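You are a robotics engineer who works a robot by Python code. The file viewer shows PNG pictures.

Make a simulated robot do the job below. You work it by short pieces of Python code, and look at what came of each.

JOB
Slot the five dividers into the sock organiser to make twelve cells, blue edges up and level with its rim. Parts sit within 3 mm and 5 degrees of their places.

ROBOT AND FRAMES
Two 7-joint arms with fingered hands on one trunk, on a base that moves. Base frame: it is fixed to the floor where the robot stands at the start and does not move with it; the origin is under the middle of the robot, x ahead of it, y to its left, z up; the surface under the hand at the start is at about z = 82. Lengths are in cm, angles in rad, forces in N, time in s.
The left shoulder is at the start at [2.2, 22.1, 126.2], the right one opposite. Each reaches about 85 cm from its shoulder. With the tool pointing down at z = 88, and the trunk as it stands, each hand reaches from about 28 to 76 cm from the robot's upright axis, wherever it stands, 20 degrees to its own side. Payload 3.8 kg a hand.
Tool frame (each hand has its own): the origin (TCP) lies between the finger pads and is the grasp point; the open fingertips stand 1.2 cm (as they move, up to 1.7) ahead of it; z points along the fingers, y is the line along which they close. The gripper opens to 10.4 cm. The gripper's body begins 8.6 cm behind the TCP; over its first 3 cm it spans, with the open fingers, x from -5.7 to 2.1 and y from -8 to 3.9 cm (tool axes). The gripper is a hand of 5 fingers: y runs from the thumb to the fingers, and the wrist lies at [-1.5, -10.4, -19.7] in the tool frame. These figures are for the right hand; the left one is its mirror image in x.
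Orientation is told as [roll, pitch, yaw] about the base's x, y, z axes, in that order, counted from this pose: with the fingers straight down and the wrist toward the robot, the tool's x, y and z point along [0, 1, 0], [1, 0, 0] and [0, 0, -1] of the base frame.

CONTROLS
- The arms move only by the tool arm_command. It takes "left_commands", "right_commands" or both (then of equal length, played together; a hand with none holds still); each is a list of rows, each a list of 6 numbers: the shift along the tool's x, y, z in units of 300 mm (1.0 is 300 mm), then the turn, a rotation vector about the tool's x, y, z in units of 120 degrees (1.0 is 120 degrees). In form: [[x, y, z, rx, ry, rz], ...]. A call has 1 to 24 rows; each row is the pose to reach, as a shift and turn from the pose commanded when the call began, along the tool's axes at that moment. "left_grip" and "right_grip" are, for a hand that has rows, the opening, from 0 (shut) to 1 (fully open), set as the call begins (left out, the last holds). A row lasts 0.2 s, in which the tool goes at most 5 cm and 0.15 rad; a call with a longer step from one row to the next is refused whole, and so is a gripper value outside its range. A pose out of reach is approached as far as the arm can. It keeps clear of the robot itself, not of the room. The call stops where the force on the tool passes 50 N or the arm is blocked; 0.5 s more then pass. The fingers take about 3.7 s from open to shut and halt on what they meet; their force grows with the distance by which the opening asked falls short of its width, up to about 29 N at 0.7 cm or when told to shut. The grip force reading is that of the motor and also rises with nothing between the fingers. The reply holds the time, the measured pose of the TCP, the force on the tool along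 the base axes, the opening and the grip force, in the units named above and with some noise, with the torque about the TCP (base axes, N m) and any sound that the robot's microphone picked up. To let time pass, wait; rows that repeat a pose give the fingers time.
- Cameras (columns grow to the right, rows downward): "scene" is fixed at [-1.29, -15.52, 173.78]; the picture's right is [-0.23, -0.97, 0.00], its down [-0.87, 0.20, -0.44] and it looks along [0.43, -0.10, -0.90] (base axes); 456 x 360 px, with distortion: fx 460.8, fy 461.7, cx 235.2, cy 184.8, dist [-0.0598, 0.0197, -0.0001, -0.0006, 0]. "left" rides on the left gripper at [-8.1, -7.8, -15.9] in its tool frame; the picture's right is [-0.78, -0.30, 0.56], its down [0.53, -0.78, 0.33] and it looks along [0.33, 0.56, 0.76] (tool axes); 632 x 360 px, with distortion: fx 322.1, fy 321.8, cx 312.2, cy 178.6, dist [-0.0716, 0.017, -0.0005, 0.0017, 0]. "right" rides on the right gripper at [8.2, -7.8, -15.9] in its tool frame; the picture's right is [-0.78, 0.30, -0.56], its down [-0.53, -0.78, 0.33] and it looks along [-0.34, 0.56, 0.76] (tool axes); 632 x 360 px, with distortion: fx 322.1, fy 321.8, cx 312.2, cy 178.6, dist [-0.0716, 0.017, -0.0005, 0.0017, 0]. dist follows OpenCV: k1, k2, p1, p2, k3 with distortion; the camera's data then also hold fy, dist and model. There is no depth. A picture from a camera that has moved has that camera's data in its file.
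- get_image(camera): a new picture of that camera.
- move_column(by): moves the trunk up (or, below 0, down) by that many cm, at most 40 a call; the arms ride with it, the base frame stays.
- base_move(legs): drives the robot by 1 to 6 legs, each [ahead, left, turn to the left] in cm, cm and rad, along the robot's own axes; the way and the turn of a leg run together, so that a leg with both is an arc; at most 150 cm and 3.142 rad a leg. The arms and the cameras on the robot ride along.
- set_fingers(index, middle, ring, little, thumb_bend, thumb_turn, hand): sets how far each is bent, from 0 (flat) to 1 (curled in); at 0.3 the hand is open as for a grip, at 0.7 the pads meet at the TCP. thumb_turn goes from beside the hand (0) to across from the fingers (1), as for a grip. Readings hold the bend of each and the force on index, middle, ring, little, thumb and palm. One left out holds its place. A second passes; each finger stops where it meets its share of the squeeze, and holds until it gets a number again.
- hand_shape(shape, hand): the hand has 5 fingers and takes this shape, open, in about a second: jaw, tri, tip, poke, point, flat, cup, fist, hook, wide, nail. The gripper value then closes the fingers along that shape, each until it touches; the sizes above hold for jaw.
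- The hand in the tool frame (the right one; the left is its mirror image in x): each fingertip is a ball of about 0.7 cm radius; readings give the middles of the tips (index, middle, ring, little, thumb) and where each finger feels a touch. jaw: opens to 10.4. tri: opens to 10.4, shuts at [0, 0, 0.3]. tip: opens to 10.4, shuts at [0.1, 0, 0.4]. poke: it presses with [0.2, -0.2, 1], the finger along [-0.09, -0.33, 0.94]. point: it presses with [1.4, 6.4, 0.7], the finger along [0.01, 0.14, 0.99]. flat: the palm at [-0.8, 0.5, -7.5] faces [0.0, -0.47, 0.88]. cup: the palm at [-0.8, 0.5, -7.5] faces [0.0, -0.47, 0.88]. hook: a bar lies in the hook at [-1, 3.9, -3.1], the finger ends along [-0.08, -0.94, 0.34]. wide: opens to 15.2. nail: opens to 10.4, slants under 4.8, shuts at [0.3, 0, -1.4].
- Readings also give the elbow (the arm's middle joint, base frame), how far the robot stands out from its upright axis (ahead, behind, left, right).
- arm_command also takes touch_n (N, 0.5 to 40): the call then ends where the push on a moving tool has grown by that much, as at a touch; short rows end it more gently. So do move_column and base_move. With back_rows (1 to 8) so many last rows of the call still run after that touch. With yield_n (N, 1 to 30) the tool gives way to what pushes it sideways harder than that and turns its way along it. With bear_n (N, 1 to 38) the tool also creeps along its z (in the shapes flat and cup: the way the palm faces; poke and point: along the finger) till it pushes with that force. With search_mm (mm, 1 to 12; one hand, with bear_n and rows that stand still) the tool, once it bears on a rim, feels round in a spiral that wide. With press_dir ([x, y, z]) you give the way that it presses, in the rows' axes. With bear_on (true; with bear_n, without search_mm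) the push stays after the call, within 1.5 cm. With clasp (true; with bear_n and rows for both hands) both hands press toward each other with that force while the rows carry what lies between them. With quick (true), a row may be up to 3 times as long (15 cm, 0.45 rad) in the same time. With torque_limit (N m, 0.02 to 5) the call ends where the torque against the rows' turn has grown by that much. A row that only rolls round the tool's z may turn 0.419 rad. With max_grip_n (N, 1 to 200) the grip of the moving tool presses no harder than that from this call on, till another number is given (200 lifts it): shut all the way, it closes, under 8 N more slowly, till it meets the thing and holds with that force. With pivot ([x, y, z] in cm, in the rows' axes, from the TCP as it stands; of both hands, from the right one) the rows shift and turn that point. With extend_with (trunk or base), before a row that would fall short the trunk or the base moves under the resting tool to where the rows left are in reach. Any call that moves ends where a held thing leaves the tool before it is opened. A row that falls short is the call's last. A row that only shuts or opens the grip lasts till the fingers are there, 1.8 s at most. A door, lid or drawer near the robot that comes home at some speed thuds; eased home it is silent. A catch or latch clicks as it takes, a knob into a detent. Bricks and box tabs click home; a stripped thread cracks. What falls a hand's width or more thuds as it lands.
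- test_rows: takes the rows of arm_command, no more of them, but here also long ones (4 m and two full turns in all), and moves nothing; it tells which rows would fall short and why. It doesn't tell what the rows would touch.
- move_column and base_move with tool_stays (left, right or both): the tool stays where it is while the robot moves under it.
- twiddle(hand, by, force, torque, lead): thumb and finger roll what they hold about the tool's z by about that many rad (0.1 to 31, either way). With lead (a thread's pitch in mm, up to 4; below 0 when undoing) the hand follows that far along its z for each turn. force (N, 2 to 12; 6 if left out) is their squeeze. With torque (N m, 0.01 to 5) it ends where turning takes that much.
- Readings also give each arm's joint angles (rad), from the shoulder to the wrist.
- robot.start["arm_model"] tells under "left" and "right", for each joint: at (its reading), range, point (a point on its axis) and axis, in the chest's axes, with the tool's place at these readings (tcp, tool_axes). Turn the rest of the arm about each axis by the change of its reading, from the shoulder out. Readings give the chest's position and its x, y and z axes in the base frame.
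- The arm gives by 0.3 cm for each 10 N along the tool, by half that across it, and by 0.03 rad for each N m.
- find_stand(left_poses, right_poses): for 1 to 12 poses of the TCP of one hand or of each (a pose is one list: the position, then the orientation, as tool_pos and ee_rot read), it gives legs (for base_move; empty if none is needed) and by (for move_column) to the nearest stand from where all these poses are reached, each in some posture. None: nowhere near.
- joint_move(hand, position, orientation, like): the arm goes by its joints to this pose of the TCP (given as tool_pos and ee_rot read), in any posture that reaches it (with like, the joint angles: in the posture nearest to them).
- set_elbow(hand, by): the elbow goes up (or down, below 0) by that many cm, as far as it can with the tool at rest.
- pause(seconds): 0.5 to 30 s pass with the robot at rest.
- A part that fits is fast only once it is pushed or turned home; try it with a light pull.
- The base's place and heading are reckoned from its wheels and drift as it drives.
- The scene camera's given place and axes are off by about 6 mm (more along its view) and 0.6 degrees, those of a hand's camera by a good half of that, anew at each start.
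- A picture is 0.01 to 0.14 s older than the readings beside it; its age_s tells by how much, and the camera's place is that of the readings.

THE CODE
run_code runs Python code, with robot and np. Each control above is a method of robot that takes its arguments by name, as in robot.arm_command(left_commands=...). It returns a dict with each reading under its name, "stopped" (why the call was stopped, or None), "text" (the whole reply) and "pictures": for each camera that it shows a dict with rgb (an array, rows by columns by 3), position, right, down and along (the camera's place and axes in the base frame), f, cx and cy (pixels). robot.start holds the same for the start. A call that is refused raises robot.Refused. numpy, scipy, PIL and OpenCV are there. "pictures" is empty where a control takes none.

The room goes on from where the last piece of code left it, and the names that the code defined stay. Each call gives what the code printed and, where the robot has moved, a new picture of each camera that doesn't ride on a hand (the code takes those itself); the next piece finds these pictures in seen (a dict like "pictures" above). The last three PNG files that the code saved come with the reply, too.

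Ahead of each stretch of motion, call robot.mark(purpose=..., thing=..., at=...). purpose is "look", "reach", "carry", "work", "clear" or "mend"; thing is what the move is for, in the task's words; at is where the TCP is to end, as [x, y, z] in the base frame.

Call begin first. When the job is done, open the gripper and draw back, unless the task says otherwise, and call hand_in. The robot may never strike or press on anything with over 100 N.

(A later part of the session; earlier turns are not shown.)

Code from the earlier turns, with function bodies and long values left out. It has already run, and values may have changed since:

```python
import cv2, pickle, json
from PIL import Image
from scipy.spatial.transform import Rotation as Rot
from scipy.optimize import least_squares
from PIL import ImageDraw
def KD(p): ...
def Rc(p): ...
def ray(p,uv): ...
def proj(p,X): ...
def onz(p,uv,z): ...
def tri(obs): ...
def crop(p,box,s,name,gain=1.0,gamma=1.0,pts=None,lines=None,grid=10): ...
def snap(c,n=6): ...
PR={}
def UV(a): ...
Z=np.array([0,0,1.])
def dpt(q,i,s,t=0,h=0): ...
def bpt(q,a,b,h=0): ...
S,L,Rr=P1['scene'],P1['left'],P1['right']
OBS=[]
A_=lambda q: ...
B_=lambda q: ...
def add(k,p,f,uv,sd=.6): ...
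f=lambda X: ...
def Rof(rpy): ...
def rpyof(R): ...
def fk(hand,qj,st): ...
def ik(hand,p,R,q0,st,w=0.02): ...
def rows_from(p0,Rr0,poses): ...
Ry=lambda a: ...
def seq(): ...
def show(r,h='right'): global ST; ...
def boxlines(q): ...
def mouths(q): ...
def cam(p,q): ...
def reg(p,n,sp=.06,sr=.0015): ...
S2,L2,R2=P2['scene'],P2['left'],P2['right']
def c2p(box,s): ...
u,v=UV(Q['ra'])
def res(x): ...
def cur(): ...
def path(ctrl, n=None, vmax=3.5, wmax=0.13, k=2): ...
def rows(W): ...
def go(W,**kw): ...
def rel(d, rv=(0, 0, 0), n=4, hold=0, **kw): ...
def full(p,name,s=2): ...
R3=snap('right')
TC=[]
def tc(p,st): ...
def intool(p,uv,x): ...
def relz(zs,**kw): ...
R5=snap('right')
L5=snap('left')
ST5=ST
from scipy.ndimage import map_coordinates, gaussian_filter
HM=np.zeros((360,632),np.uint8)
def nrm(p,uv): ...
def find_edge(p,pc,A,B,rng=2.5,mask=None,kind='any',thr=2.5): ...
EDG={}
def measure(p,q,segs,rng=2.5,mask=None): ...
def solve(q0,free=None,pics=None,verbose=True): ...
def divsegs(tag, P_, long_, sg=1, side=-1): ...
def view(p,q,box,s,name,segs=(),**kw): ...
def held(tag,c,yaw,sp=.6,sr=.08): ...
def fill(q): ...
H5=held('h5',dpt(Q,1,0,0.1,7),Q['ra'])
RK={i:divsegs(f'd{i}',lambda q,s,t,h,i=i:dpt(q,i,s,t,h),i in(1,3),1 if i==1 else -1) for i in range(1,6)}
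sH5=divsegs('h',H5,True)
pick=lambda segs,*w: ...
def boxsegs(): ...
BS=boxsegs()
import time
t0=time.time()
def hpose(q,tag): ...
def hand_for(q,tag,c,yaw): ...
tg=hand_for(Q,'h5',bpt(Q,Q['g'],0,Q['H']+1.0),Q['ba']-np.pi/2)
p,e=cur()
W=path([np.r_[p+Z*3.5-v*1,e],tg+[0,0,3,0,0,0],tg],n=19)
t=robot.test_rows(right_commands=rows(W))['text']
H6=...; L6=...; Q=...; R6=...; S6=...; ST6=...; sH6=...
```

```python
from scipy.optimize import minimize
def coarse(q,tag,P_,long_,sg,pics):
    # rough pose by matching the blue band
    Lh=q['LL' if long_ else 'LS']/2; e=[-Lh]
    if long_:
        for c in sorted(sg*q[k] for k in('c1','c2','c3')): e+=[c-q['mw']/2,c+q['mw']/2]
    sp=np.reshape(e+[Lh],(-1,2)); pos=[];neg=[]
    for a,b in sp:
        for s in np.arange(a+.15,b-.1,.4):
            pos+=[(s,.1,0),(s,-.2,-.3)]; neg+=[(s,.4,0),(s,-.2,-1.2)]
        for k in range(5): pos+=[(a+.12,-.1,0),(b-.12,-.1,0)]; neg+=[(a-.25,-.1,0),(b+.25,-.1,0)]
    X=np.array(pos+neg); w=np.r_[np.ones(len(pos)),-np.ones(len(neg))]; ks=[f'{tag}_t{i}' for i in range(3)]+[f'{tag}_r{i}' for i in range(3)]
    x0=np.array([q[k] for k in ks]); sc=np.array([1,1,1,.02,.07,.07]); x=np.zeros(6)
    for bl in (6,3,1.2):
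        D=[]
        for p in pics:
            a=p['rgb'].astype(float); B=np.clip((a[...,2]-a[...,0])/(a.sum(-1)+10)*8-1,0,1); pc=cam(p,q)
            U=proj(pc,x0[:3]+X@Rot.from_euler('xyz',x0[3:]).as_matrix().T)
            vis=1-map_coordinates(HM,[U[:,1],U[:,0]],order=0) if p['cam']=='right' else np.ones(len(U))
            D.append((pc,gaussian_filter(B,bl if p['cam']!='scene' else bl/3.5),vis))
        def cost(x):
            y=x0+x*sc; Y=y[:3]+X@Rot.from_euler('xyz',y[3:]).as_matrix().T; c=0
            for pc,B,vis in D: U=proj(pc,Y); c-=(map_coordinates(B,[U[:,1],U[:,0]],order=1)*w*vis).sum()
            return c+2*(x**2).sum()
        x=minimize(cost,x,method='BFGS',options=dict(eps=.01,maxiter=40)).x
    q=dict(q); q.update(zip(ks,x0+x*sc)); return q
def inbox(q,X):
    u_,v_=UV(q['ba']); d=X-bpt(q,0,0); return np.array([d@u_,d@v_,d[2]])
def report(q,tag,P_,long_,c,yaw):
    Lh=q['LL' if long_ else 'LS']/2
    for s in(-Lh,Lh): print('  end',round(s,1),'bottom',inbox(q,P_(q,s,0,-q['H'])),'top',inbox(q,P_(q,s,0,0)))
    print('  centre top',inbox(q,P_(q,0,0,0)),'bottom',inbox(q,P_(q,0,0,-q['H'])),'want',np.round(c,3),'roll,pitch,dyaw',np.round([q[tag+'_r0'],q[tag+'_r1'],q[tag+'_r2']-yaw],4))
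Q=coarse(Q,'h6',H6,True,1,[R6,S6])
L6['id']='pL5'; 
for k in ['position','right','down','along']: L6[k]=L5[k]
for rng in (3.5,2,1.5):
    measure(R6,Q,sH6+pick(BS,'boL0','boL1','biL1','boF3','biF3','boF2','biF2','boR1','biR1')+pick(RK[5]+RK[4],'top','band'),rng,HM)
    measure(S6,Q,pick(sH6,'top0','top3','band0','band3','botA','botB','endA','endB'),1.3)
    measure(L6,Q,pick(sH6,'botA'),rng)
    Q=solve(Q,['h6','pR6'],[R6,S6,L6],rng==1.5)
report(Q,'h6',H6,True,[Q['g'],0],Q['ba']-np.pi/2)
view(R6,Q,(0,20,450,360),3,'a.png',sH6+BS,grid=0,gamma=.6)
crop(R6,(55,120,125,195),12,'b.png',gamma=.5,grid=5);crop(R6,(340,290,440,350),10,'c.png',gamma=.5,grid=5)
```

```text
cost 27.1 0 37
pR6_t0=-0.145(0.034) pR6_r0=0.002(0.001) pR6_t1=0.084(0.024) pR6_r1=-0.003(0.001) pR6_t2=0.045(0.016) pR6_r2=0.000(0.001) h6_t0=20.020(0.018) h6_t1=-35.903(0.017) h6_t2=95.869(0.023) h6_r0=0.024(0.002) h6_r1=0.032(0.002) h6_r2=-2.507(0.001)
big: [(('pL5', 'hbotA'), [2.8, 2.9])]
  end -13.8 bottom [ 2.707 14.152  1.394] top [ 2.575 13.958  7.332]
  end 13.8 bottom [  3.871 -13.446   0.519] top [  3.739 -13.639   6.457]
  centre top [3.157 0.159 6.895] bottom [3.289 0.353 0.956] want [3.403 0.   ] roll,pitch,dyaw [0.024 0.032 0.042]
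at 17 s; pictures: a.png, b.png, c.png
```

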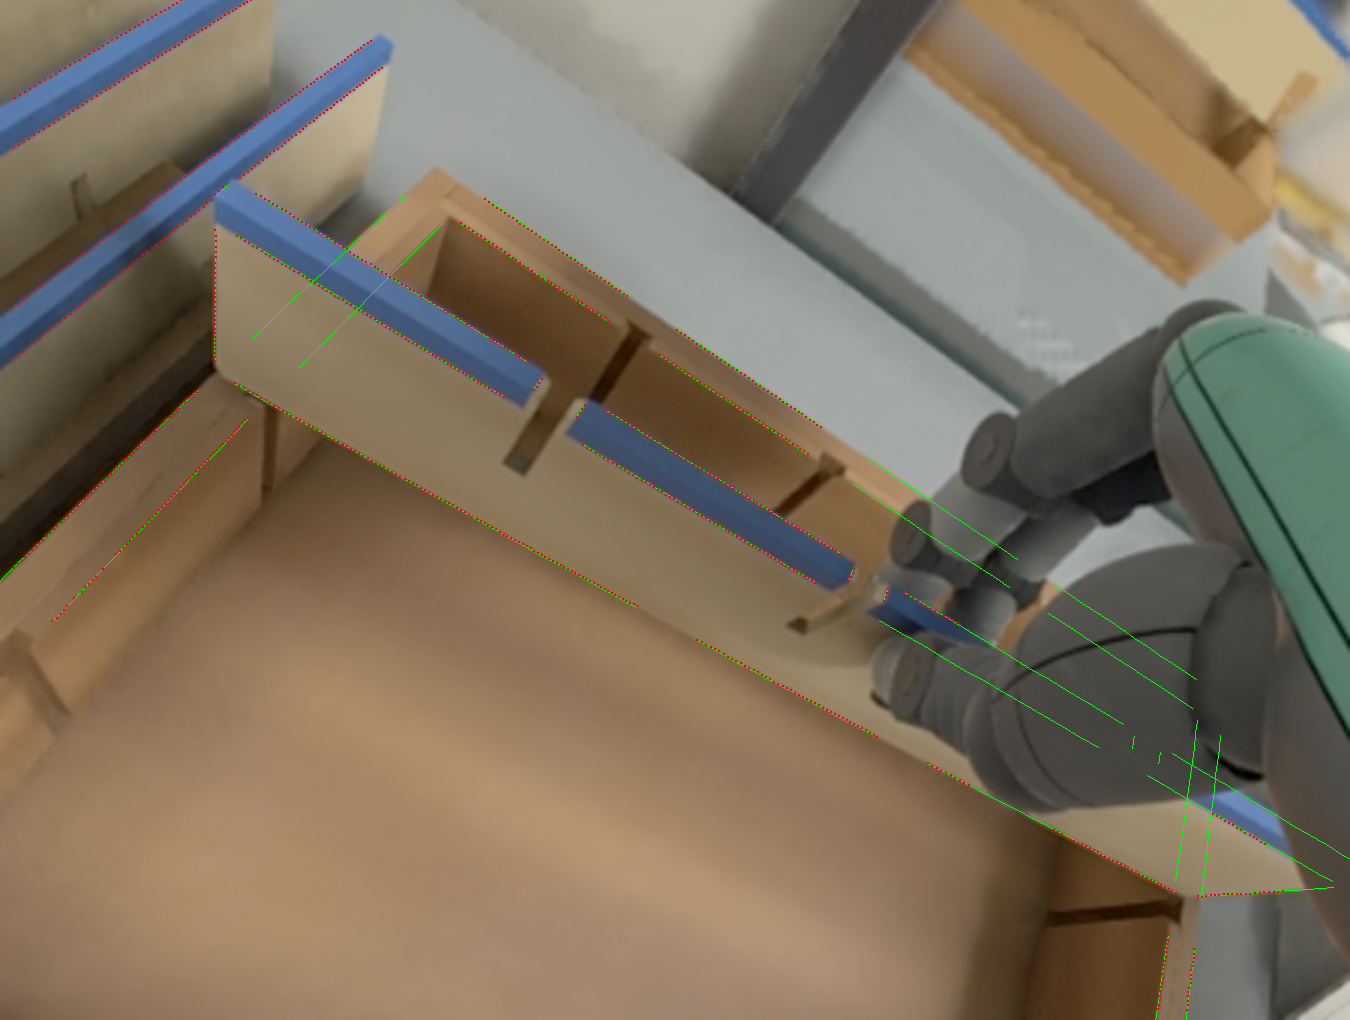

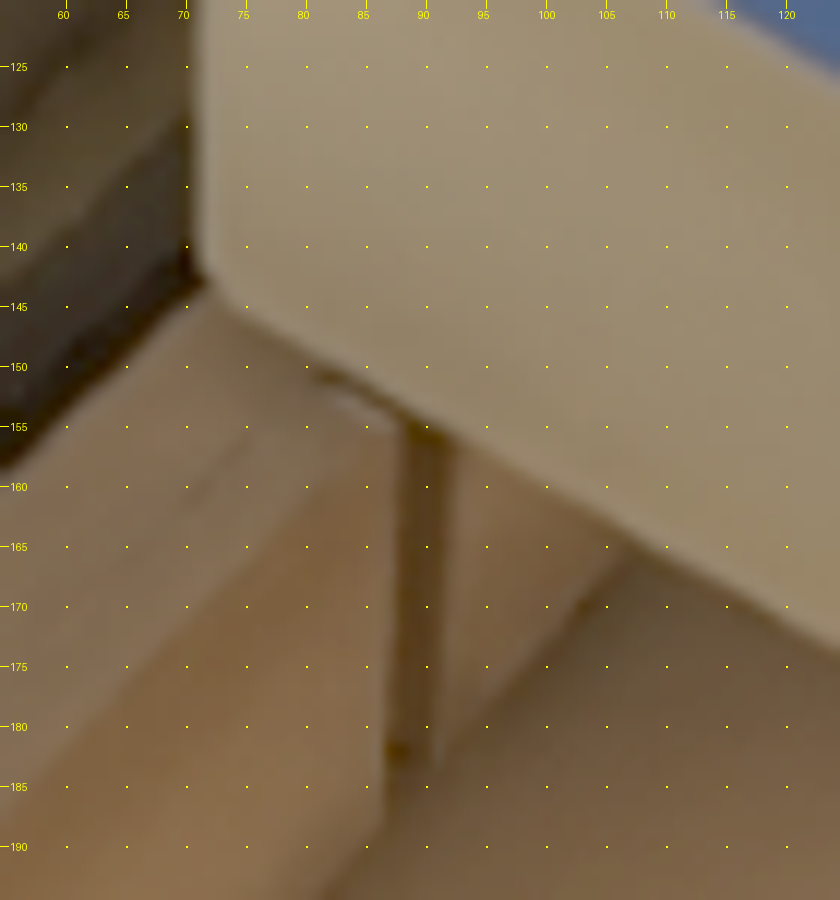

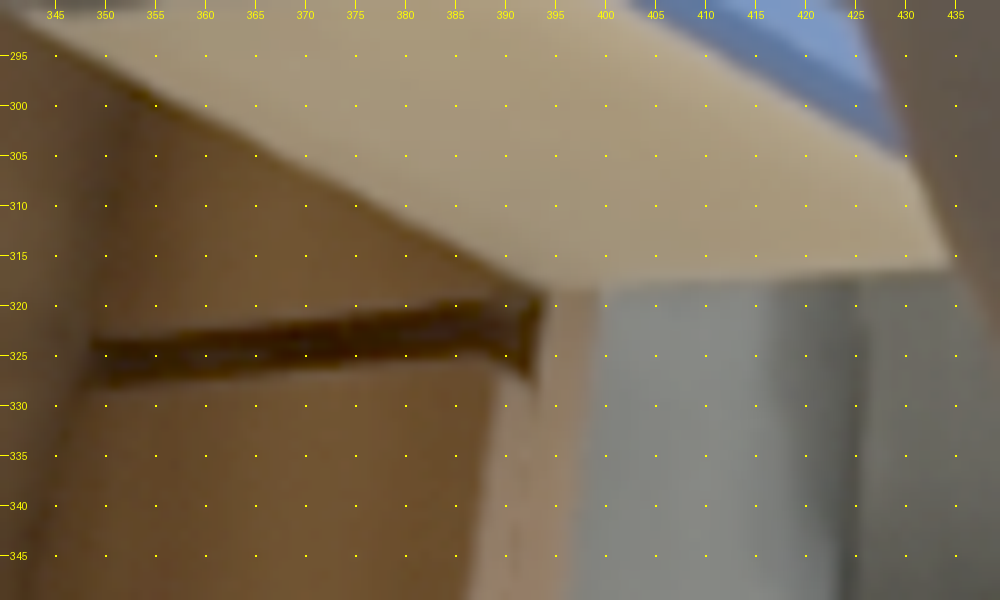

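```python
add('gRF',R6,lambda q:bpt(q,q['g'],-B_(q)),(393.5,322.9),.5)
Q=solve(Q)
report(Q,'h6',H6,True,[Q['g'],0],Q['ba']-np.pi/2)
def inhand(q,tag,st,p):
    # divider pose in the tool frame, by way of the camera
    c=cam(p,q); t,Rd=hpose(q,tag); Rk=np.array([c['right'],c['down'],c['along']]).T
    Rtc=TC[0][1]@Rot.from_rotvec([q[f'right_r{i}'] for i in range(3)]).as_matrix(); ttc=np.array([8.17,-7.87,-15.87])+TC[0][1]@[q[f'right_t{i}'] for i in range(3)]
    M=Rtc@Rk.T@Rd; print('  in hand',tag,ttc+Rtc@Rk.T@(t-c['position']),Rot.from_matrix(np.diag([-1,1,-1])@M).as_euler('xyz'))
inhand(Q,'h5',ST5,R5);inhand(Q,'h6',ST6,R6)
def delta(q,tag,c,yaw):
    p,e=cur(); t,Rd=hpose(q,tag); D=Rot.from_euler('z',yaw).as_matrix()@Rd.T
    return c+D@(p-t)-p,Rot.from_matrix(D).as_rotvec()
NP=[6]
def look(c,yaw,long_,sg,stat,sseg=('top0','top3','band0','band3'),sside=-1,hseg=('h',),rough=True):
    global Q,RL,SL,LLp,HL,TAG,SEG
    NP[0]+=1;n=NP[0];TAG=f'k{n:02d}'
    RL=snap('right');SL=snap('scene');LLp=snap('left');reg(RL,f'q{n:02d}',.09,.002);SL['id']=f'S{n}';LLp['id']='pL5'
    HL=held(TAG,c,yaw);Q=fill(Q);SEG=divsegs('h',HL,long_,sg)
    if rough: Q=coarse(Q,TAG,HL,long_,sg,[RL,SL])
    for rng in (3.5,2,1.5):
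        measure(RL,Q,pick(SEG,*hseg)+stat,rng,HM); measure(SL,Q,pick(divsegs('h',HL,long_,sg,sside),*sseg),1.3)
        Q=solve(Q,[TAG,RL['id']],[RL,SL],rng==1.5)
    report(Q,TAG,HL,long_,inbox(Q,c),yaw); inhand(Q,TAG,ST,RL)
    view(RL,Q,(0,20,450,360),3,'a.png',SEG+stat,grid=0,gamma=.6)
yd=Q['ba']-np.pi/2; c=bpt(Q,Q['g'],0,Q['H']+.6)
d,rv=delta(Q,'h6',c,yd); print(d,rv)
r=rel(d,rv,n=3)
stat1=pick(BS,'boL0','boL1','biL1','boF3','biF3','boF2','biF2','boR1','biR1')+pick(RK[5]+RK[4],'top','band')
look(c,yd,True,1,stat1,sseg=('top0','top3','band0','band3','botA','botB','endA','endB'))
```

```text
cost 93.4 129 213
scene_t0=-0.145(0.249) scene_r0=-0.002(0.003) scene_t1=0.625(0.246) scene_r1=-0.001(0.003) scene_t2=0.535(0.226) scene_r2=-0.001(0.002) left_t0=-0.124(0.116) left_r0=-0.008(0.002) left_t1=-0.319(0.099) left_r1=-0.000(0.002) left_t2=0.200(0.141) left_r2=-0.001(0.002) right_t0=0.131(0.084) right_r0=-0.004(0.002) right_t1=-0.107(0.074) right_r1=-0.003(0.002) right_t2=-0.559(0.135) right_r2=0.003(0.002) rx=40.604(0.142) ry=-22.512(0.162) ra=-0.977(0.003) rz=88.873(0.164) rp=3.398(0.033) LL=27.628(0.088) LS=20.642(0.066) H=5.984(0.035) T=0.412(0.010) c1=-8.002(0.028) c2=-1.511(0.016) c3=5.987(0.026) g=3.408(0.021) bx=18.065(0.085) by=-33.378(0.091) ba=-0.977(0.002) bz=89.090(0.170) wall=0.703(0.021) gd=0.398(0.021) clr=0.058(0.021) tz=82.433(0.215) du1=0.023(0.180) dv1=-0.006(0.078) da1=0.000(0.002) du2=0.006(0.179) dv2=0.004(0.055) da2=-0.000(0.002) du3=0.004(0.180) dv3=0.005(0.045) da3=0.000(0.002) du4=-0.001(0.179) dv4=0.001(0.055) da4=0.000(0.002) du5=-0.032(0.180) dv5=-0.004(0.078) da5=-0.000(0.002) o_x=0.092(0.094) o_y=0.174(0.104) o_a=0.001(0.002) hb=0.687(0.012) mw=0.832(0.014) sw=0.520(0.080) eb=0.010(0.005) h5_t0=46.614(0.105) h5_t1=-18.704(0.062) h5_t2=95.832(0.154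) h5_r0=-0.068(0.004) h5_r1=-0.029(0.002) h5_r2=-0.998(0.003) h6_t0=19.956(0.086) h6_t1=-35.897(0.094) h6_t2=95.969(0.158) h6_r0=0.027(0.003) h6_r1=0.031(0.002) h6_r2=-2.508(0.003)
big: []
  end -13.8 bottom [ 2.746 14.146  1.325] top [ 2.593 13.956  7.304]
  end 13.8 bottom [  3.853 -13.447   0.476] top [  3.699 -13.637   6.454]
  centre top [3.146 0.16  6.879] bottom [3.3  0.35 0.9 ] want [3.408 0.   ] roll,pitch,dyaw [0.027 0.031 0.04 ]
  in hand h5 [ 0.429  0.185 -0.986] [-0.071 -0.033 -0.02 ]
  in hand h6 [ 0.628  0.1   -1.001] [-0.047  0.003  0.013]
[-0.033 -0.287 -0.28 ] [ 0.004  0.041 -0.04 ]
t 17.6 stop None | pos [19.45, -36.36, 94.81] rot [-0.005, -0.052, -0.996] F [0.7, 0.9, -0.8] T [0.0, 0.0, 0.01] w 0.0 gf 28.9
   ff [14.1, 13.4, 0.0, 0.0, 27.5, 0.0] tips [[0.88, 0.64, 0.3], [-0.74, 0.69, 0.25], [-2.51, -0.47, -6.59], [-3.68, -0.55, -7.02], [0.15, -0.48, 0.33]] q [-0.422, 1.253, 0.122, 2.327, 0.426, -1.595, 1.681] elbow [-14.94, -46.17, 117.0]
    {'right_touch': [[0.85, 0.3, 0.33], [-0.77, 0.19, 0.23], None, None, [0.03, -0.14, 0.32]], "right joints allow a turn about the tool's z of": [1.222, -4.538]}
cost 13.5 0 36
q07_t0=-0.021(0.035) q07_r0=0.001(0.001) q07_t1=0.076(0.025) q07_r1=-0.001(0.001) q07_t2=0.009(0.015) q07_r2=-0.002(0.001) k07_t0=20.026(0.018) k07_t1=-36.141(0.017) k07_t2=95.737(0.023) k07_r0=0.006(0.002) k07_r1=-0.001(0.002) k07_r2=-2.551(0.001)
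big: [(('q07', 'biL1'), [1.4, -2.1])]
  end -13.8 bottom [ 3.456 13.888  0.648] top [ 3.419 13.895  6.631]
  end 13.8 bottom [  3.394 -13.74    0.679] top [  3.356 -13.733   6.663]
  centre top [3.388 0.081 6.647] bottom [3.425 0.074 0.663] want [3.408 0.    6.584] roll,pitch,dyaw [ 0.006 -0.001 -0.002]
  in hand k07 [ 0.626  0.092 -1.009] [-0.045  0.003  0.013]
at 18 s; pictures: scene, a.png
```

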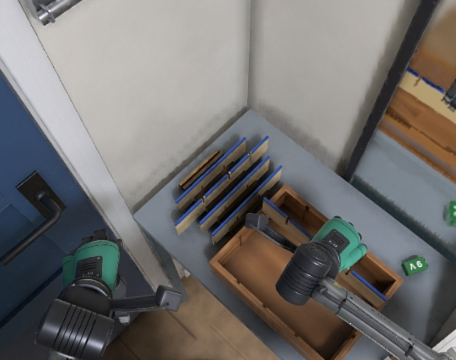

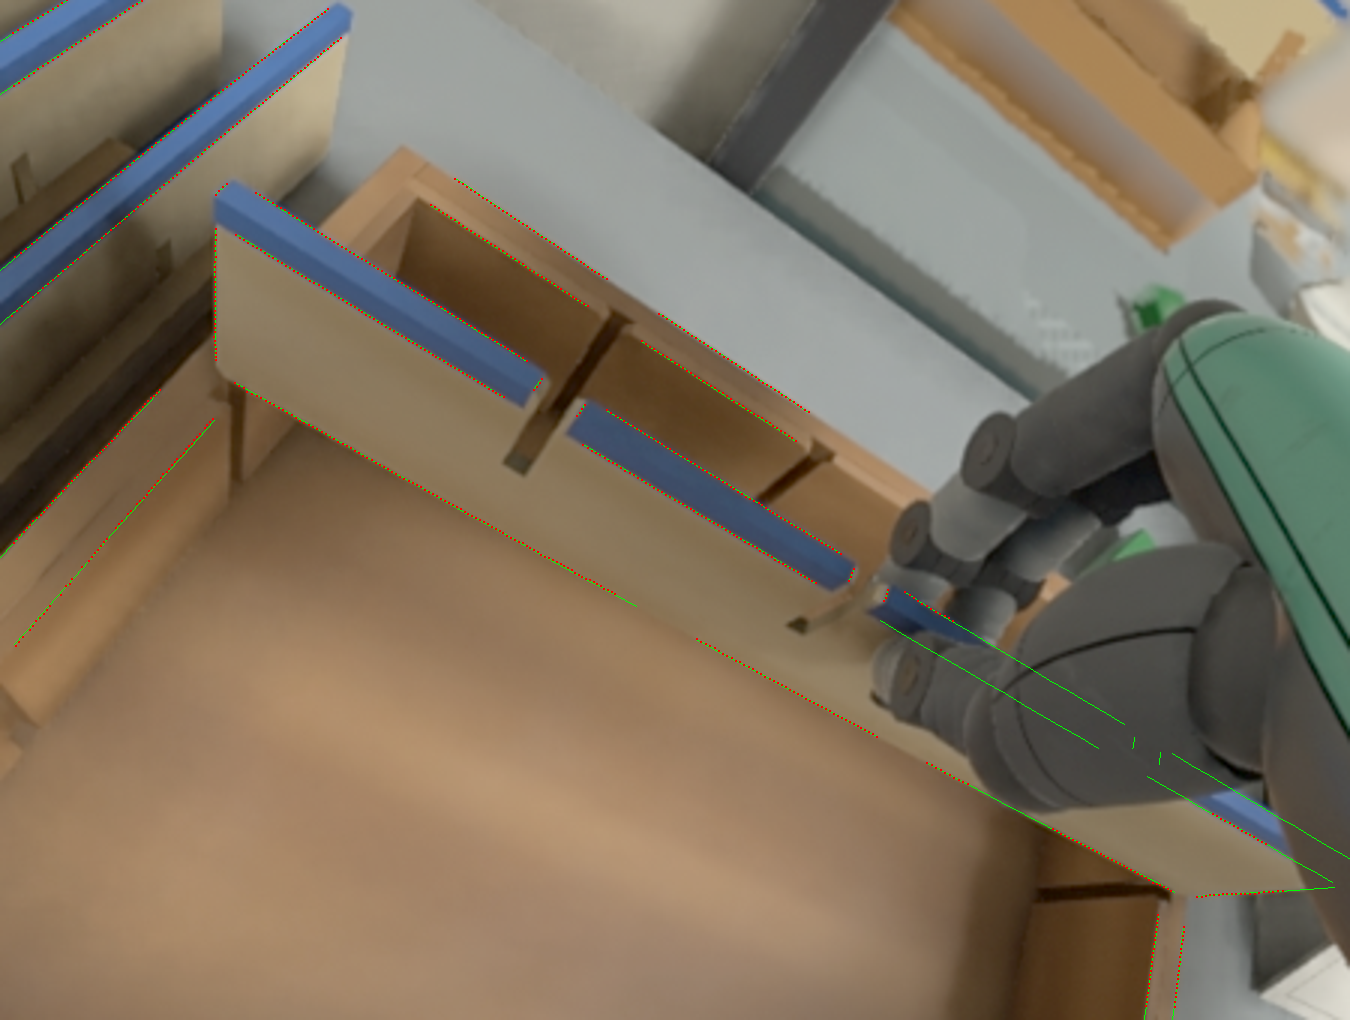

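```python
ub,vb=UV(Q['ba'])
def down(zs,side=(0,0,0),rv=(0,0,0),**kw):
    R=Rof(cur()[1]); r=robot.arm_command(right_commands=[list(np.r_[R.T@(np.array(side,float)-Z*z)/30,R.T@np.array(rv,float)/np.radians(120)]) for z in zs],**kw); show(r); return r
z0=cur()[0][2]
r=down([.3,.6,.9,1.2,1.6,2.0,2.4],side=-.07*vb,touch_n=3)
look(bpt(Q,Q['g'],0,6.647-(z0-cur()[0][2])),yd,True,1,stat1,hseg=('top','band','cap','botM','botB'))
```

```text
t 19.5 stop None | pos [19.38, -36.37, 92.36] rot [-0.005, -0.05, -0.992] F [0.0, 0.0, -1.1] T [0.0, -0.02, 0.03] w 0.0 gf 28.9
   ff [13.9, 13.7, 0.1, 0.1, 27.4, 0.0] tips [[0.88, 0.64, 0.3], [-0.75, 0.83, 0.26], [-2.51, -0.47, -6.59], [-3.68, -0.55, -7.02], [0.15, -0.48, 0.33]] q [-0.391, 1.25, 0.019, 2.288, 0.374, -1.55, 1.716] elbow [-14.93, -45.52, 116.63]
    {'right_touch': [[0.85, 0.3, 0.37], [-0.82, 0.34, 0.31], None, None, [0.13, -0.06, 0.34]], "right joints allow a turn about the tool's z of": [1.222, -4.538]}
cost 9.3 0 28
q08_t0=0.083(0.034) q08_r0=0.000(0.001) q08_t1=-0.048(0.027) q08_r1=-0.001(0.001) q08_t2=0.016(0.016) q08_r2=0.000(0.001) k08_t0=19.922(0.018) k08_t1=-36.137(0.025) k08_t2=93.227(0.046) k08_r0=0.009(0.003) k08_r1=-0.001(0.005) k08_r2=-2.545(0.003)
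big: []
  end -13.8 bottom [ 3.335 13.808 -1.854] top [ 3.279 13.811  4.129]
  end 13.8 bottom [  3.43  -13.82   -1.838] top [  3.373 -13.817   4.145]
  centre top [ 3.326 -0.003  4.137] bottom [ 3.383 -0.006 -1.846] want [3.408 0.    4.197] roll,pitch,dyaw [ 0.009 -0.001  0.003]
  in hand k08 [ 0.622  0.092 -1.001] [-0.042  0.004  0.019]
at 20 s; pictures: scene, a.png
```

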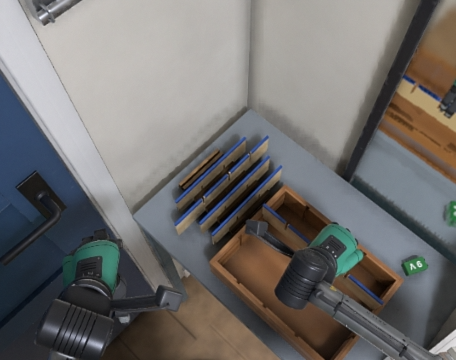

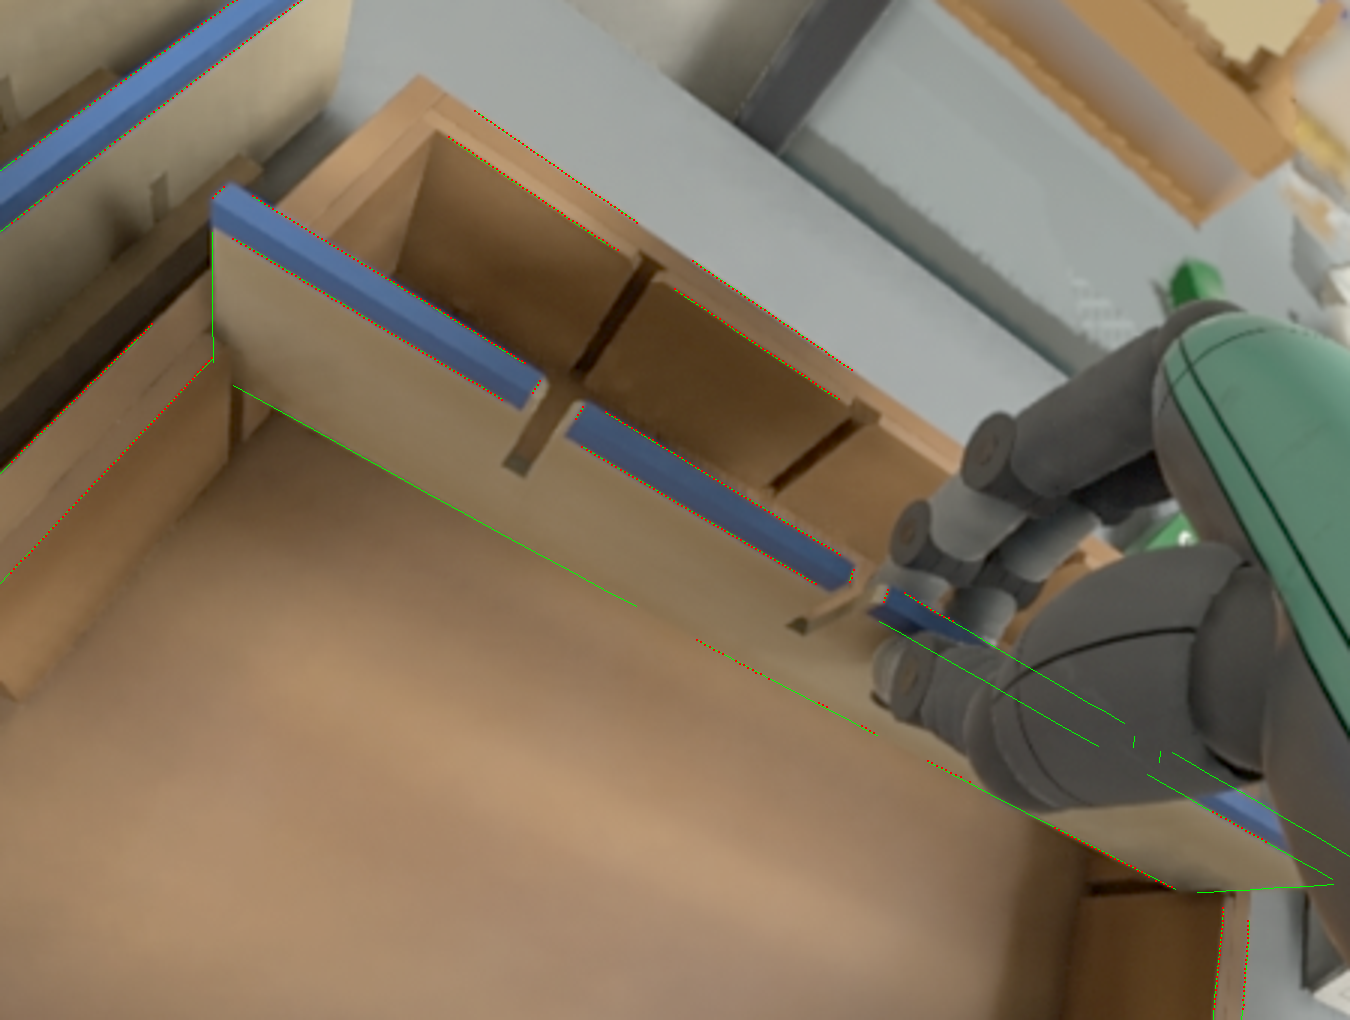

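```python
z0=cur()[0][2]
r=down([.5,1,1.5,2,2.5,3,3.5,3.85,4.1,4.3,4.5],side=.04*ub,touch_n=5)
look(bpt(Q,Q['g'],0,4.137-(z0-cur()[0][2])),yd,True,1,stat1,hseg=('top','band','cap'))
```

```text
t 22.1 stop None | pos [19.52, -36.4, 88.14] rot [-0.002, -0.053, -0.994] F [-1.0, -1.2, 3.7] T [0.02, -0.04, 0.03] w 0.0 gf 29.1
   ff [14.2, 14.5, 0.0, 0.1, 28.1, 0.0] tips [[0.88, 0.64, 0.3], [-0.85, 0.68, 0.32], [-2.51, -0.47, -6.59], [-3.68, -0.55, -7.02], [0.15, -0.48, 0.33]] q [-0.316, 1.171, -0.14, 2.203, 0.255, -1.489, 1.723] elbow [-15.0, -44.66, 113.94]
    {'right_touch': [[0.95, 0.28, 0.38], [-0.86, 0.22, 0.33], None, None, [0.07, -0.03, 0.28]], "right joints allow a turn about the tool's z of": [0.698, -1.222]}
cost 6.8 0 24
q09_t0=-0.030(0.032) q09_r0=-0.000(0.001) q09_t1=-0.086(0.029) q09_r1=-0.001(0.001) q09_t2=0.008(0.021) q09_r2=-0.000(0.001) k09_t0=20.013(0.019) k09_t1=-36.192(0.025) k09_t2=89.064(0.046) k09_r0=-0.013(0.022) k09_r1=0.004(0.005) k09_r2=-2.546(0.003)
big: []
  end -13.8 bottom [ 3.307 13.883 -5.948] top [ 3.385 13.856  0.035]
  end 13.8 bottom [  3.381 -13.745  -6.071] top [  3.459 -13.772  -0.088]
  centre top [ 3.422  0.042 -0.026] bottom [ 3.344  0.069 -6.01 ] want [ 3.408  0.    -0.083] roll,pitch,dyaw [-0.013  0.004  0.003]
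  in hand k09 [ 0.589  0.109 -1.017] [-0.069  0.007  0.018]
at 22 s; pictures: scene, a.png
```

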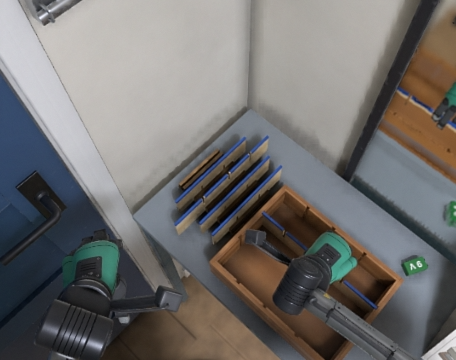

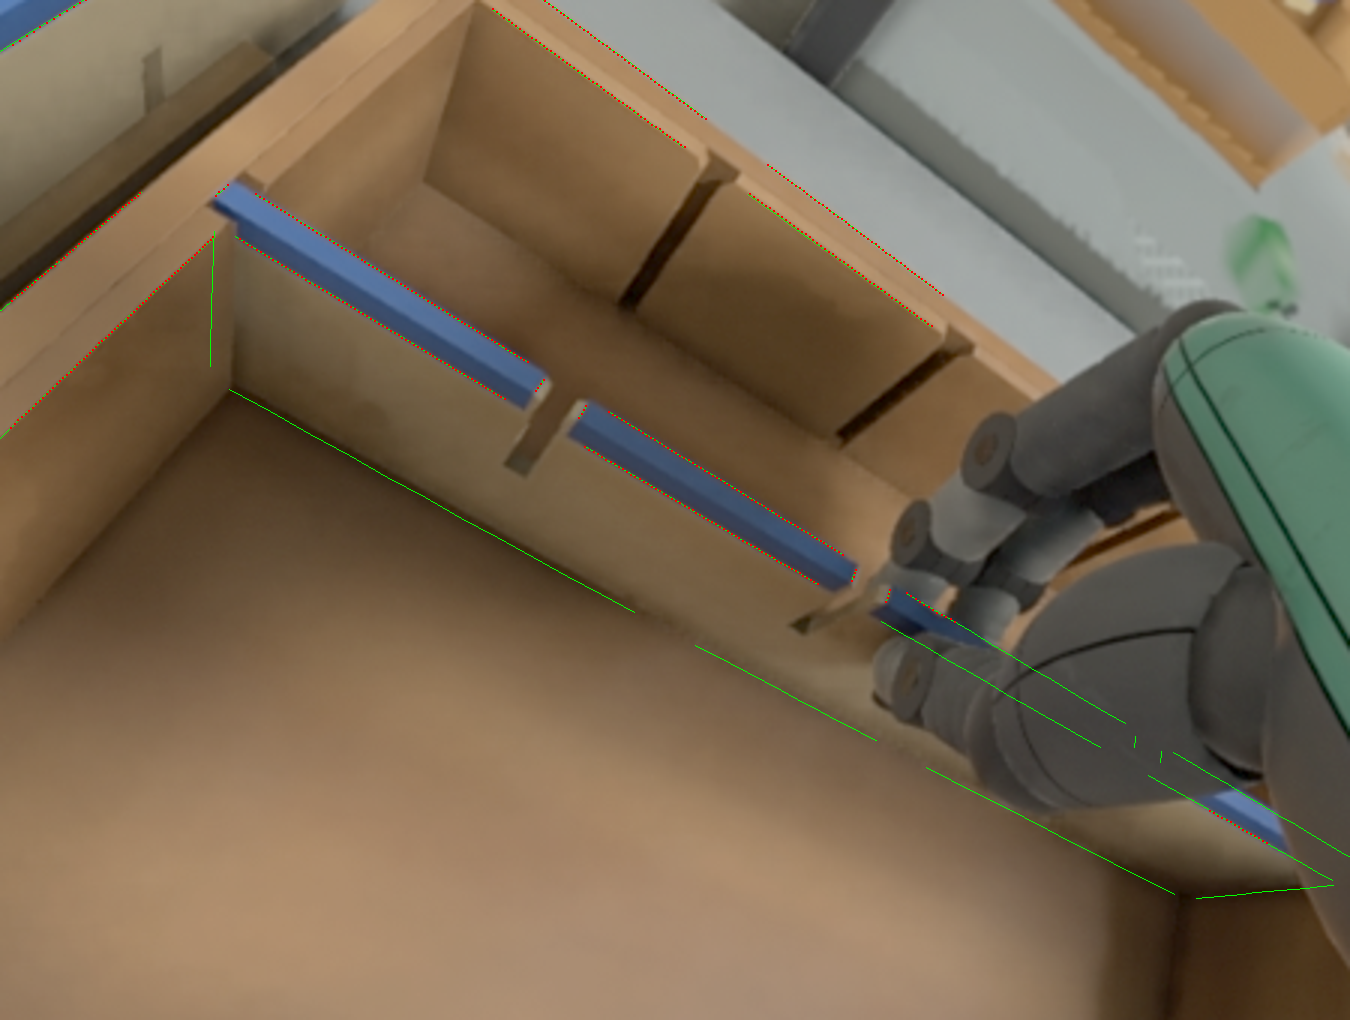

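```python
fl=lambda X:[float(x) for x in X[:3]]
robot.mark(purpose='clear',thing='first long divider',at=fl(cur()[0]))
r=rel((0,0,0.15),n=1,hold=2,right_grip=0.13)
assert r['right_gripper_width']>1
ya=Q['ra']+np.pi/2; u,v=UV(Q['ra'])
G3=dpt(Q,3,-0.5,-0.08,-0.9)
robot.mark(purpose='reach',thing='second long divider',at=fl(G3))
p,e=cur()
W=path([np.r_[p+Z*3,e],np.r_[p+Z*7,e],np.r_[G3+Z*7,0,0,ya],np.r_[G3+Z*3,0,0,ya]],n=20)
t=robot.test_rows(right_commands=rows(W))['text'];print(t); print(W[:4])
if t.startswith('every'): r=go(W)
def rlook(i,segs):
    global Q,RL
    NP[0]+=1; RL=snap('right'); reg(RL,f'q{NP[0]:02d}',.09,.002); Q=fill(Q)
    for rng in (4,2):
        measure(RL,Q,segs,rng,HM2); Q=solve(Q,[RL['id']],[RL],rng==2)
    c=cam(RL,Q); Rk=np.array([c['right'],c['down'],c['along']]).T
    Rtc=TC[0][1]@Rot.from_rotvec([Q[f'right_r{j}'] for j in range(3)]).as_matrix(); ttc=np.array([8.17,-7.87,-15.87])+TC[0][1]@[Q[f'right_t{j}'] for j in range(3)]
    Rt=Rk@Rtc.T; pt=c['position']-Rt@ttc
    print('tool by camera',pt,rpyof(Rt)); print([Rt.T@(dpt(Q,i,s)-pt) for s in(-10,0,10)])
    view(RL,Q,(0,20,450,360),3,'a.png',segs,grid=0,gamma=.6); return pt,Rt
HM2=cv2.dilate(HM,np.ones((21,21),np.uint8))
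pt,Rt=rlook(3,pick(RK[2]+RK[3]+RK[4],'top','band','cap'))
```

```text
t 23.2 stop None | pos [19.5, -36.46, 88.01] rot [-0.004, -0.051, -0.995] F [0.3, 0.6, -0.2] T [-0.03, -0.01, -0.02] w 1.41 gf 0.0
   ff [0.0, 0.0, 0.1, 0.1, 0.1, 0.1] tips [[0.87, 1.38, 0.35], [-0.9, 1.46, 0.41], [-2.48, -0.68, -6.11], [-3.75, -0.76, -6.65], [0.07, -1.42, 0.26]] q [-0.319, 1.173, -0.138, 2.203, 0.26, -1.489, 1.721] elbow [-15.0, -44.66, 113.94]
    {'left_mean force': [0.08, -0.02, 0.19], 'right_mean force': [-0.11, -0.44, 1.08], "right joints allow a turn about the tool's z of": [0.698, -1.222]}
every row is in reach
right fingertips at the last pose, as now bent (base frame): [[40.8, -20.5, 90.7], [41.8, -22.0, 90.7], [41.0, -24.5, 97.1], [41.6, -25.5, 97.6], [39.0, -22.8, 90.7]]
[[ 19.5   -36.46   88.926  -0.004  -0.051  -0.995]
 [ 19.5   -36.46   90.759  -0.004  -0.051  -0.995]
 [ 19.648 -36.358  93.458  -0.004  -0.051  -0.984]
 [ 20.981 -35.439  94.233  -0.004  -0.047  -0.882]]
t 27.8 stop None | pos [40.15, -22.1, 90.88] rot [0.002, -0.002, 0.593] F [0.3, -0.2, 0.5] T [0.02, 0.02, 0.01] w 1.38 gf 0.0
   ff [0.0, 0.0, 0.0, 0.0, 0.0, 0.1] tips [[0.83, 1.24, 0.35], [-0.88, 1.36, 0.32], [-2.48, -0.64, -5.58], [-3.67, -0.79, -6.19], [0.07, -1.55, 0.23]] q [0.646, 0.791, -0.599, 1.47, 1.124, -1.028, -0.307] elbow [0.39, -37.71, 109.99]
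    {"right joints allow a turn about the tool's z of": [2.793, -1.222]}
cost 5.8 0 16
q10_t0=0.071(0.038) q10_r0=0.001(0.001) q10_t1=-0.008(0.032) q10_r1=0.001(0.002) q10_t2=-0.009(0.022) q10_r2=-0.001(0.001)
big: []
tool by camera [ 40.313 -22.053  90.822] [ 0.003 -0.004  0.595]
[array([ 9.447, -0.01 ,  1.981]), array([-0.553, -0.02 ,  1.947]), array([-10.553,  -0.029,   1.913])]
at 28 s; pictures: scene, a.png
```

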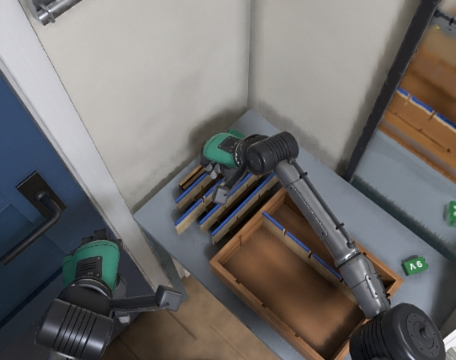

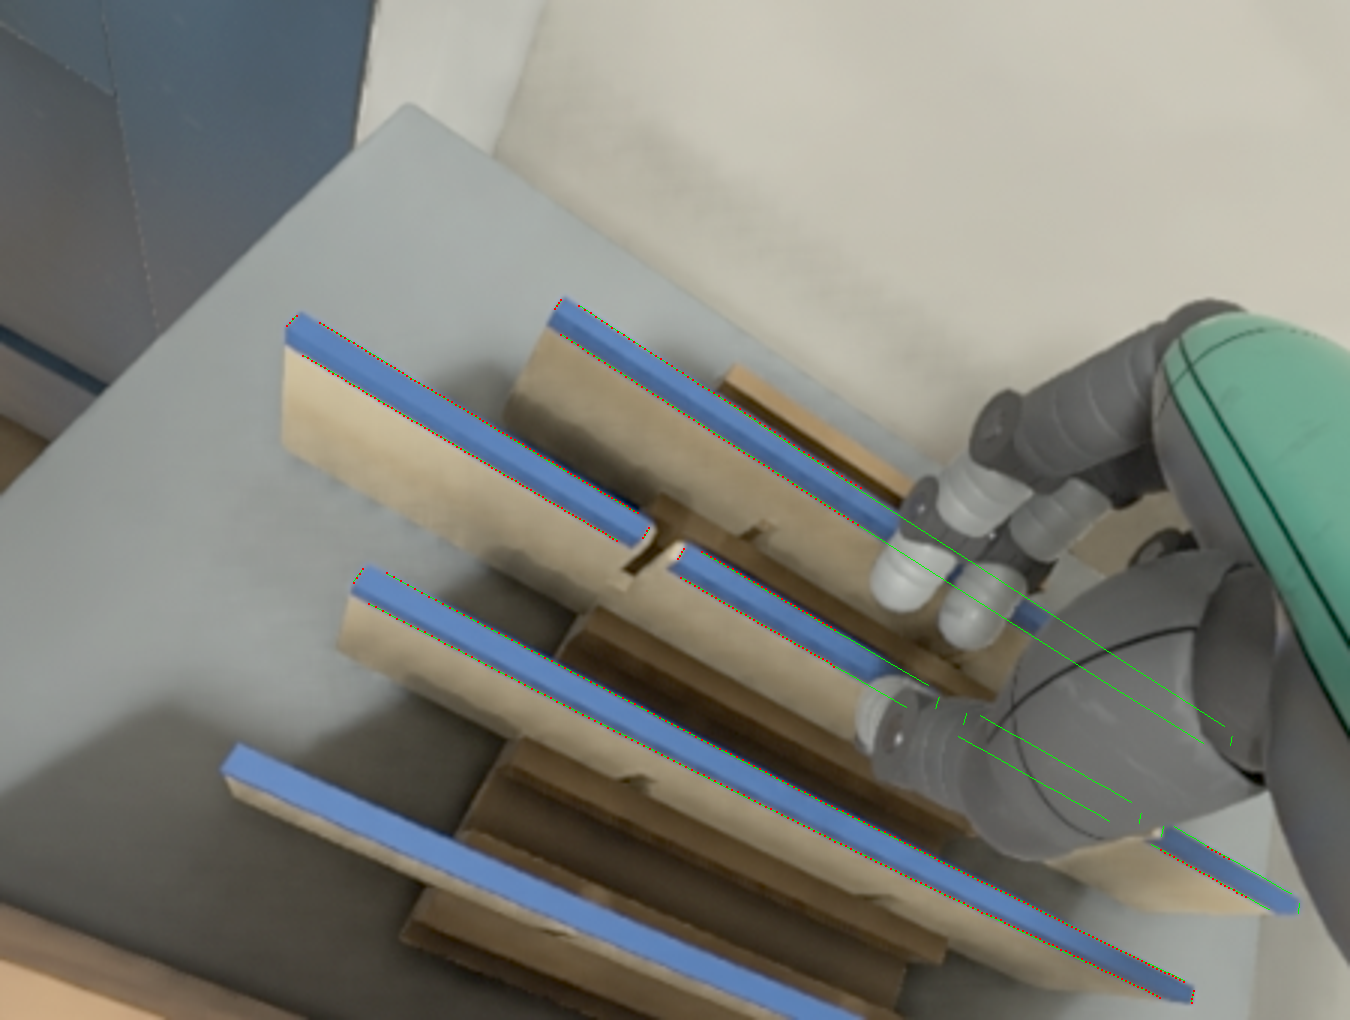

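```python
r=down([.6,1.2,1.8,2.3,2.8],touch_n=3)
assert not r['stopped']
r=rel((0,0,0),n=2,right_grip=0.0)
ff=r['right_finger forces']; assert min(ff[0],ff[1])>5
robot.mark(purpose='carry',thing='second long divider',at=fl(bpt(Q,-Q['g'],-.5,-.9)))
r=relz([0.5,1.4,2.6,4.2,5.9,7.3])
stat2=pick(RK[4]+RK[5],'top','band','cap')
look(dpt(Q,3,0,0.1,7.2),Q['ra'],True,-1,stat2,sseg=('top0','band0','endA'))
```

```text
t 29.4 stop None | pos [40.16, -22.04, 88.3] rot [0.002, -0.004, 0.593] F [-0.1, -1.8, 0.6] T [0.04, -0.02, -0.01] w 1.37 gf 0.0
   ff [0.1, 0.8, 0.0, 0.0, 0.1, 0.0] tips [[0.83, 1.24, 0.35], [-0.96, 1.33, 0.3], [-2.48, -0.64, -5.58], [-3.67, -0.79, -6.19], [0.07, -1.55, 0.23]] q [0.621, 0.764, -0.611, 1.421, 1.115, -0.977, -0.34] elbow [0.5, -36.96, 108.75]
    {'right_touch': [None, [-0.91, 3.62, -0.63], None, None, None], "right joints allow a turn about the tool's z of": [2.793, -1.047]}
t 31.7 stop None | pos [40.05, -21.93, 88.18] rot [0.002, -0.004, 0.593] F [0.8, 0.6, -0.1] T [0.0, -0.03, -0.04] w 0.0 gf 28.9
   ff [13.2, 14.1, 0.0, 0.0, 26.8, 0.0] tips [[1.07, 0.62, 0.41], [-0.74, 0.64, 0.3], [-2.55, -0.38, -6.62], [-3.68, -0.63, -7.01], [0.1, -0.73, 0.17]] q [0.618, 0.766, -0.609, 1.428, 1.112, -0.977, -0.337] elbow [0.55, -36.98, 108.83]
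    {'left_mean force': [-0.02, 0.05, 0.09], 'right_mean force': [0.05, 0.12, 0.14], 'right_touch': [[1.05, 0.29, 0.36], [-0.79, 0.25, 0.27], None, None, [0.11, -0.17, 0.26]], "right joints allow a turn about the tool's z of": [2.793, -1.047]}
t 33.5 stop None | pos [40.11, -21.92, 95.59] rot [0.002, -0.004, 0.593] F [0.4, -1.0, 0.1] T [-0.02, -0.03, -0.03] w 0.0 gf 29.4
   ff [13.0, 13.6, 0.0, 0.0, 26.6, 0.0] tips [[0.9, 0.62, 0.43], [-0.74, 0.64, 0.3], [-2.5, -0.39, -6.57], [-3.76, -0.58, -7.09], [-0.13, -0.69, 0.26]] q [0.695, 0.822, -0.569, 1.543, 1.138, -1.124, -0.251] elbow [0.83, -38.23, 111.1]
    {'right_touch': [[0.92, 0.21, 0.28], [-0.85, 0.17, 0.33], None, None, [-0.06, -0.26, 0.13]], "right joints allow a turn about the tool's z of": [2.967, -1.396]}
cost 10.1 0 24
q11_t0=-0.066(0.045) q11_r0=-0.001(0.001) q11_t1=-0.027(0.038) q11_r1=0.002(0.002) q11_t2=0.041(0.035) q11_r2=0.004(0.001) k11_t0=40.530(0.018) k11_t1=-22.435(0.021) k11_t2=96.385(0.040) k11_r0=-0.037(0.003) k11_r1=0.012(0.002) k11_r2=-0.978(0.001)
big: []
  end -13.8 bottom [-10.396  24.535   1.48 ] top [-10.325  24.754   7.46 ]
  end 13.8 bottom [17.23  24.514  1.152] top [17.301 24.733  7.131]
  centre top [ 3.488 24.744  7.296] bottom [ 3.417 24.525  1.316] want [ 3.597 24.867  6.984] roll,pitch,dyaw [-0.037  0.012 -0.001]
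  in hand k11 [-0.546 -0.021 -0.819] [-0.042  0.01   0.004]
at 33 s; pictures: scene, a.png
```

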